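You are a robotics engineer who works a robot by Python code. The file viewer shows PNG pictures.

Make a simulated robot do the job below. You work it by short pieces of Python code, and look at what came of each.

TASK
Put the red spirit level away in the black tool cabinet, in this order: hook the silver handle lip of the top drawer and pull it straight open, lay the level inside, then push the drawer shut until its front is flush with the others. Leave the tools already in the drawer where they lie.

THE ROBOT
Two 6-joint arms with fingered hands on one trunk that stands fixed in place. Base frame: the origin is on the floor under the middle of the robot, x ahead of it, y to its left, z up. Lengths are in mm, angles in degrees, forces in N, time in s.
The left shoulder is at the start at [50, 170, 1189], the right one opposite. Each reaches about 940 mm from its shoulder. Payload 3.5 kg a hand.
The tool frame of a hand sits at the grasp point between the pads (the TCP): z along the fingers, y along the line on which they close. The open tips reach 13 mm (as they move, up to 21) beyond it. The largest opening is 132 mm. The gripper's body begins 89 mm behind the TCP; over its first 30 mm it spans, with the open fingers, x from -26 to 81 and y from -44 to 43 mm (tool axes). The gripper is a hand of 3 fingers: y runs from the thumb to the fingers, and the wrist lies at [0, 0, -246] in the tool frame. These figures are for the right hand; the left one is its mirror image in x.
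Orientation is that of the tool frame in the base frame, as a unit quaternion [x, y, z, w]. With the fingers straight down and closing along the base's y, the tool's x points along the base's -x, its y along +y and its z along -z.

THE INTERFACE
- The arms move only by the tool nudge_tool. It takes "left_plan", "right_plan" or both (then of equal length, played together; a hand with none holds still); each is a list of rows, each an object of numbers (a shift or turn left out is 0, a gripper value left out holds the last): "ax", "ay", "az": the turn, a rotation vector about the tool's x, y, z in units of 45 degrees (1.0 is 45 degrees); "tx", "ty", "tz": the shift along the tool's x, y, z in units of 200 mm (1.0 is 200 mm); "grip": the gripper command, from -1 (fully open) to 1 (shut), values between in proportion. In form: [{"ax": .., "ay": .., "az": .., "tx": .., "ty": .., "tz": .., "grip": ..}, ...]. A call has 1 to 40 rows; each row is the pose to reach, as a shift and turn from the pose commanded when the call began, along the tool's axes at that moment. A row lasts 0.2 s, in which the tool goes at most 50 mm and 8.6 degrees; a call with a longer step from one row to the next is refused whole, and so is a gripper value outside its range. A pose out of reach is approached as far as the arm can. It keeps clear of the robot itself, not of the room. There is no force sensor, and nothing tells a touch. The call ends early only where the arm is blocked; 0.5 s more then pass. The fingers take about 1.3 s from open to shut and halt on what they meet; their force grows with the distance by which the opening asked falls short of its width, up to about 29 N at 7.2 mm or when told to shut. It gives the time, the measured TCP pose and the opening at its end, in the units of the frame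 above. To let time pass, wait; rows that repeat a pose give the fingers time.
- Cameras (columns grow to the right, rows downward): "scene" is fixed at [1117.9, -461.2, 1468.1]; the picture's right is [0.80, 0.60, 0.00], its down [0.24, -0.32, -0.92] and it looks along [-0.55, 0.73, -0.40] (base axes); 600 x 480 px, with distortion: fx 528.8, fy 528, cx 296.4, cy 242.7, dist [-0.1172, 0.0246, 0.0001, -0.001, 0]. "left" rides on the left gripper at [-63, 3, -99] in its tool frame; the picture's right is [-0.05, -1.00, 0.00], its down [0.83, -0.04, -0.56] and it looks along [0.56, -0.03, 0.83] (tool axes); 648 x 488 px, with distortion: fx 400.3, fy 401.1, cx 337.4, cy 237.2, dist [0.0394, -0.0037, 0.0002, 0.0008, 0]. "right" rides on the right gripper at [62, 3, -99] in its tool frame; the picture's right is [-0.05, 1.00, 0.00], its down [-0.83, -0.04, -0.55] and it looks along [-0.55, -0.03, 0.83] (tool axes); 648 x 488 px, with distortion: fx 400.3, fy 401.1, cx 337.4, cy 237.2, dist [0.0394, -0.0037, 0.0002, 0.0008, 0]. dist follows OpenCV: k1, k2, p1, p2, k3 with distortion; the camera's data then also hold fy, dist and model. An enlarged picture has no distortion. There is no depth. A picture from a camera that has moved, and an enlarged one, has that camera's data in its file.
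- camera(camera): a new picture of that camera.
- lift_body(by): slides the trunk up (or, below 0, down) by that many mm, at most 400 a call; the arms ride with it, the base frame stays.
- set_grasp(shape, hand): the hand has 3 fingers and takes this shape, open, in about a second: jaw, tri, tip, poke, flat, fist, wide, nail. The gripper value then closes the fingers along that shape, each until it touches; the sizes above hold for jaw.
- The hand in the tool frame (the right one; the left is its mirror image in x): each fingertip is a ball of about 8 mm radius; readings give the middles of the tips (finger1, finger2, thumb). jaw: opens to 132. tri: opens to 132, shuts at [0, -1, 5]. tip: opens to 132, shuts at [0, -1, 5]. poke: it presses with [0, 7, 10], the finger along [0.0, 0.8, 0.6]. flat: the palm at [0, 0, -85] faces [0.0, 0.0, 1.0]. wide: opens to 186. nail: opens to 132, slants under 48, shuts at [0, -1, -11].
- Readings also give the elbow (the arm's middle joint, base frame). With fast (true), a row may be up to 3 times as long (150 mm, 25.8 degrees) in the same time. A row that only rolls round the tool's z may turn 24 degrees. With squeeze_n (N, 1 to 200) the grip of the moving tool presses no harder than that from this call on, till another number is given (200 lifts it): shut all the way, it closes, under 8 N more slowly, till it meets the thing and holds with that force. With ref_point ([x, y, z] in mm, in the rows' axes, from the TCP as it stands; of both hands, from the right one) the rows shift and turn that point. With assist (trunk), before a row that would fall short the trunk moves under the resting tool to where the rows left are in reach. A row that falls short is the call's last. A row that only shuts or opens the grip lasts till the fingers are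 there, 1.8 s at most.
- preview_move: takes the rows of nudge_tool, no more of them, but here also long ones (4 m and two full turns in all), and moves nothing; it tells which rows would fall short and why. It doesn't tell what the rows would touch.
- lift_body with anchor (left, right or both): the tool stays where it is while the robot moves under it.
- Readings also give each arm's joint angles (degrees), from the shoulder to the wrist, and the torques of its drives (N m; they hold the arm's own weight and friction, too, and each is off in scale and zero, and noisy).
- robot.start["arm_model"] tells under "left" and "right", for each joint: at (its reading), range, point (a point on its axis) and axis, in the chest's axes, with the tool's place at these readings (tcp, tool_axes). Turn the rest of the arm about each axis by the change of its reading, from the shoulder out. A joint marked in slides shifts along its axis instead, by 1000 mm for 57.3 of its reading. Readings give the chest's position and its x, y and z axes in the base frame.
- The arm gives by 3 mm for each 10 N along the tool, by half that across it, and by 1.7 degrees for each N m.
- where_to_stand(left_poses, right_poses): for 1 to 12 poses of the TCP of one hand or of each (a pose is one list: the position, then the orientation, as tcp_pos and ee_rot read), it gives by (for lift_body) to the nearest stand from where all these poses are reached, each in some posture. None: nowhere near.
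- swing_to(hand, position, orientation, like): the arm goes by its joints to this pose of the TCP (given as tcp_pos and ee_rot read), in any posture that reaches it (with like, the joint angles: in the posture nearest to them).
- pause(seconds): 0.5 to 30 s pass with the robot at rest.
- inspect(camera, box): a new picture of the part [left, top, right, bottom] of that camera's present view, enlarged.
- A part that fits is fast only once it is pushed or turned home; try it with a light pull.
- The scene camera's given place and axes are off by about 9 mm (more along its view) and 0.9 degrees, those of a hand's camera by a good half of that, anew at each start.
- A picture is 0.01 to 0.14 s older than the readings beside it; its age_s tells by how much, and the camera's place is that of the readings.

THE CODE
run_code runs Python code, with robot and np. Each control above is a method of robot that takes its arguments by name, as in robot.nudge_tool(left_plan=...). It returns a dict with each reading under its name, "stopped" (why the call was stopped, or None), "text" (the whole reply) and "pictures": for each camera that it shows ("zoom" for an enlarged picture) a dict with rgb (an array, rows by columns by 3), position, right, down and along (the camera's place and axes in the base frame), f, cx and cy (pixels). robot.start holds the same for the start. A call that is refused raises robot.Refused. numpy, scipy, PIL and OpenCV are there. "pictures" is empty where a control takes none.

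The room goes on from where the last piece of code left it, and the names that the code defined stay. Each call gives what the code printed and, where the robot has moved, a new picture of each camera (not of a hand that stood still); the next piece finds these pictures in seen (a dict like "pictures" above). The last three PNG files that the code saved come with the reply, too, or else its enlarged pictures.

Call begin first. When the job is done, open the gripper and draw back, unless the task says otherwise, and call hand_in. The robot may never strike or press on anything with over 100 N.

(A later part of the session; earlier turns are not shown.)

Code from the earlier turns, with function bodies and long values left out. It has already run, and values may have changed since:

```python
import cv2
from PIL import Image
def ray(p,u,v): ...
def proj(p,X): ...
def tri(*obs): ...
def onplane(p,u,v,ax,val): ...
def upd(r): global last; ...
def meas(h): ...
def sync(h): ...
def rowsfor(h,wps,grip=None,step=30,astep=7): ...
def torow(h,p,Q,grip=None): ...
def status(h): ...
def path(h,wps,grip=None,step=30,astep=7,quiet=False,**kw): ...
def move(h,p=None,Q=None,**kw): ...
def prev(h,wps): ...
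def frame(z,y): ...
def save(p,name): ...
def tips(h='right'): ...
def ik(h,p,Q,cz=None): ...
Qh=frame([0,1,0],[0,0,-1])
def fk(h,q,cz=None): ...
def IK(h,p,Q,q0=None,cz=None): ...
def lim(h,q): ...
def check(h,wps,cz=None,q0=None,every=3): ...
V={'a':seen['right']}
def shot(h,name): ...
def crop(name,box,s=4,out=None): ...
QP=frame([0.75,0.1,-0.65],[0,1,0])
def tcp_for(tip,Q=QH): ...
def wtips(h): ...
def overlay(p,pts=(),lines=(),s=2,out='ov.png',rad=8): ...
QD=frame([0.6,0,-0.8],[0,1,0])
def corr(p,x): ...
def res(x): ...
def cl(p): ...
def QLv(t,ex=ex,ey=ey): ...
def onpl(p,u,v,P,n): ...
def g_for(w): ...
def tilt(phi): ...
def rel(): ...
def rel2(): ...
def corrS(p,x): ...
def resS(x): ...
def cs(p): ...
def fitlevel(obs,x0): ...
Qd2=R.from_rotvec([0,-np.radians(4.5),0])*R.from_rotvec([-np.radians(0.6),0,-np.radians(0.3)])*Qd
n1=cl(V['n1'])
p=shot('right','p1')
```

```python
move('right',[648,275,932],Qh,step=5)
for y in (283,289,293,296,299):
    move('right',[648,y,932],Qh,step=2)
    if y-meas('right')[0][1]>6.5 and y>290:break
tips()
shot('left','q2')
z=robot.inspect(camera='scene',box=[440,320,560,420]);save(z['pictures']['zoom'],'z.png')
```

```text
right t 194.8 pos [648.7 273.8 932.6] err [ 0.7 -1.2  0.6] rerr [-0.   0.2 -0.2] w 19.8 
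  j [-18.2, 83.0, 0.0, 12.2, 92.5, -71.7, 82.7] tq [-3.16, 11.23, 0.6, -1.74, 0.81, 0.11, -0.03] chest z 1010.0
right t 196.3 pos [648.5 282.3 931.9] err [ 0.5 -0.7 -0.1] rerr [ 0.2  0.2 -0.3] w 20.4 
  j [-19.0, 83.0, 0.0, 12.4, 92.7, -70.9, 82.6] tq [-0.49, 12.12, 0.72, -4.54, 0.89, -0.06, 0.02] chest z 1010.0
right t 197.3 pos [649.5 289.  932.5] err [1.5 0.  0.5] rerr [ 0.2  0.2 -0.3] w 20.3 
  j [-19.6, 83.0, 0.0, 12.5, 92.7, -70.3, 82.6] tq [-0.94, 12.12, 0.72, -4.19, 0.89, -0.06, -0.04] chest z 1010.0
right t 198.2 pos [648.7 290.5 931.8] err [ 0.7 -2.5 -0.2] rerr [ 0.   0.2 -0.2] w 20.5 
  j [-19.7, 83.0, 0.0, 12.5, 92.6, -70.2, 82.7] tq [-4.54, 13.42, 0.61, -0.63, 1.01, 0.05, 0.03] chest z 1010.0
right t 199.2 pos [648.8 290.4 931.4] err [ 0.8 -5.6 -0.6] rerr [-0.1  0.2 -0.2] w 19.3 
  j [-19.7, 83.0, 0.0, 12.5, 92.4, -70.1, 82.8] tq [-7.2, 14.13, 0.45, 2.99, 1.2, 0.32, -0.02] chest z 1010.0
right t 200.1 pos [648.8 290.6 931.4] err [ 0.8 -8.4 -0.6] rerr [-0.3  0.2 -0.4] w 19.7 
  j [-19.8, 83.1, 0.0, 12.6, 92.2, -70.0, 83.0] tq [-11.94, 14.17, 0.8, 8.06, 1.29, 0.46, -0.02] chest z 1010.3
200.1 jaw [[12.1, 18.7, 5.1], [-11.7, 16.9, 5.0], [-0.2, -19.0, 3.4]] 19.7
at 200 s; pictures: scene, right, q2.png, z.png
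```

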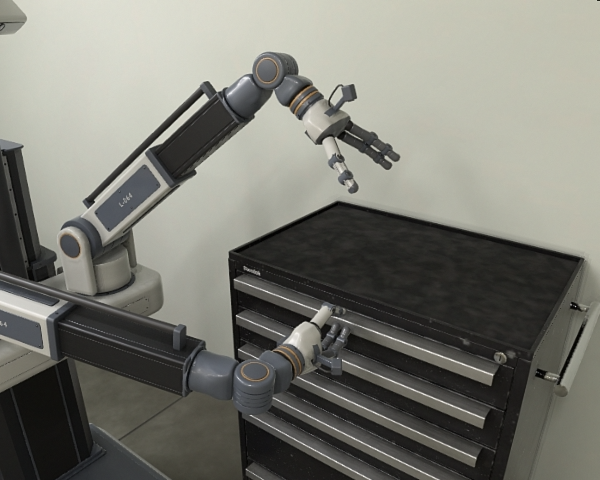

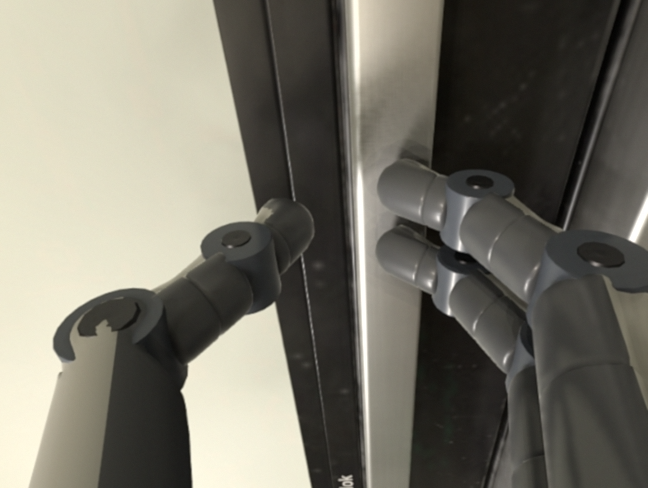

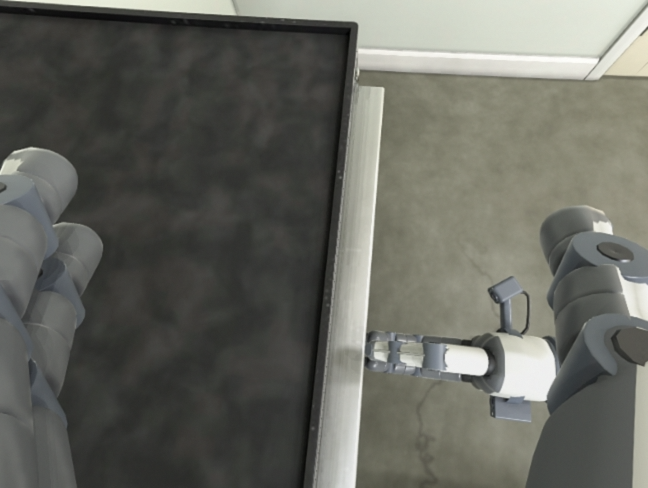

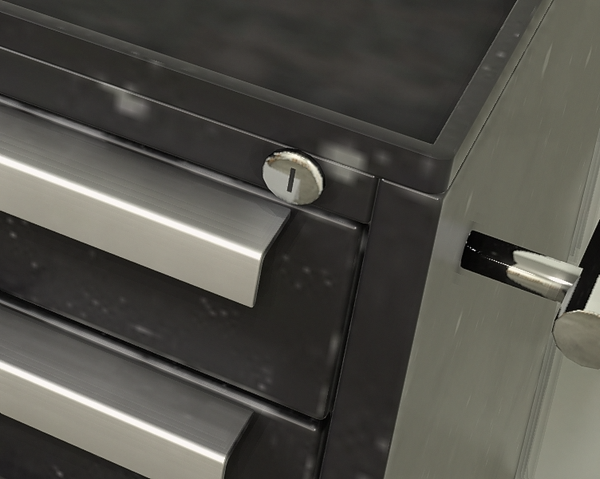

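```python
move('right',[648,270,932],Qh,step=6)
move('right',[600,90,932],Qh,step=25)
r=upd(robot.nudge_tool(right_plan=[{'grip':-1}]*2))
upd(robot.pause(seconds=2));tips();tips('left')
import glob
print(sorted(glob.glob('pics/*'))[:8])
z1=robot.inspect(camera='scene',box=[220,230,340,330])['pictures']['zoom']
z2=robot.inspect(camera='scene',box=[440,320,560,420])['pictures']['zoom']
for f,zz,box in (('003_zoom.png',z1,(70,200,200,300)),('004_zoom.png',z2,(200,190,380,320))):
    fs=glob.glob('**/'+f,recursive=True)
    if fs:
        a=np.asarray(Image.open(fs[0]).convert('L'),np.float32);b=np.asarray(Image.fromarray(np.asarray(zz['rgb']).astype(np.uint8)).convert('L'),np.float32)
        sl=(slice(box[1],box[3]),slice(box[0],box[2]))
        print(f,'shift px',cv2.phaseCorrelate(a[sl].copy(),b[sl].copy()),'mean abs diff',np.abs(a-b).mean())
```

```text
right t 201.8 pos [649.9 269.4 932.2] err [ 1.9 -0.6  0.2] rerr [ 0.2  0.2 -0.3] w 19.2 
  j [-17.9, 82.9, 0.0, 12.2, 92.5, -71.9, 82.6] tq [0.12, 12.5, 0.56, -4.05, 0.8, -0.1, 0.02] chest z 1011.4
right t 203.9 pos [598.2  88.3 932.3] err [-1.8 -1.7  0.3] rerr [ 0.2  0.2 -0.3] w 19.2 
  j [-1.3, 81.9, 0.0, 7.6, 90.4, -88.4, 82.0] tq [-0.6, 11.0, 0.59, -5.78, 0.88, -0.12, 0.02] chest z 1011.4
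207.6 jaw [[11.7, 74.3, 6.0], [-12.2, 73.6, 6.2], [0.0, -74.6, 4.2]] 132.0
207.6 jaw [[-12.5, 74.2, 6.6], [11.5, 73.5, 5.6], [0.7, -75.4, 3.9]] 130.9
['pics/000_left.json', 'pics/000_left.png', 'pics/000_right.json', 'pics/000_right.png', 'pics/000_scene.json', 'pics/000_scene.png', 'pics/001_left.json', 'pics/001_left.png']
003_zoom.png shift px ((0.49125767207591764, -0.008670806049700275), 1.0044435553727327) mean abs diff 4.5549407
004_zoom.png shift px ((-0.006377601919211884, 0.48346869634285383), 1.0018700142063721) mean abs diff 2.1314023
at 208 s; pictures: scene, right, 233_zoom.png, 234_zoom.png
```

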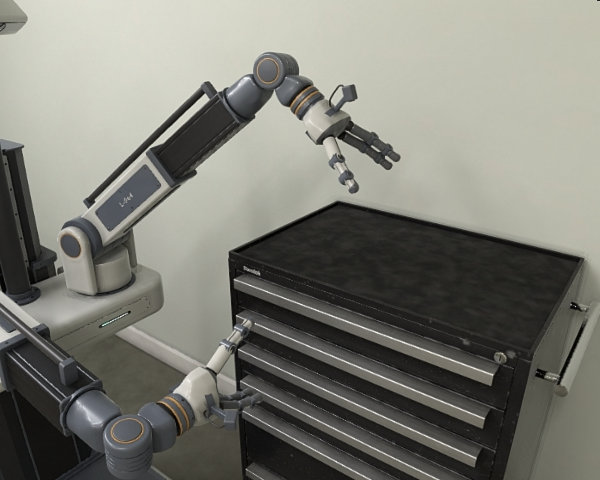

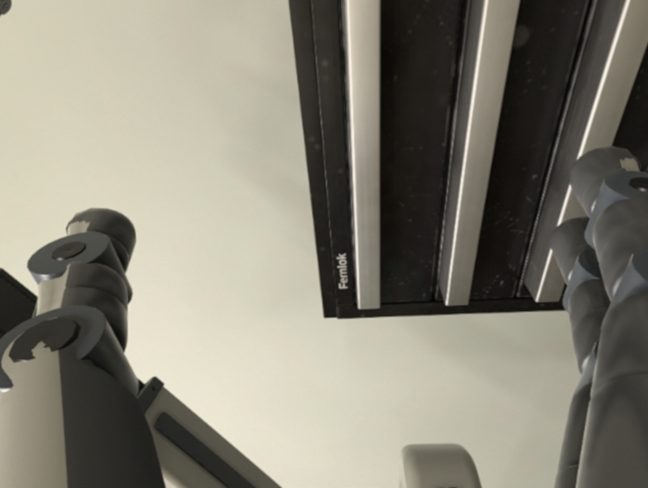

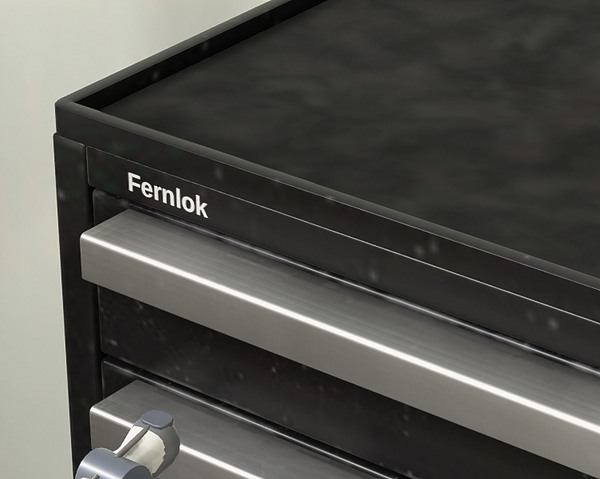

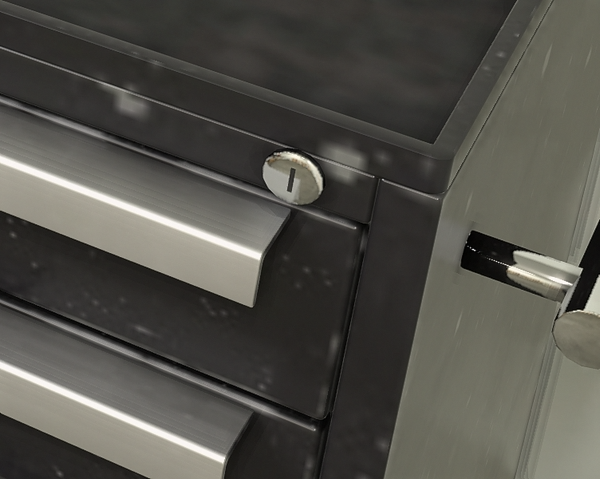

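Request:
hand_in()

```text
Handed in.
```

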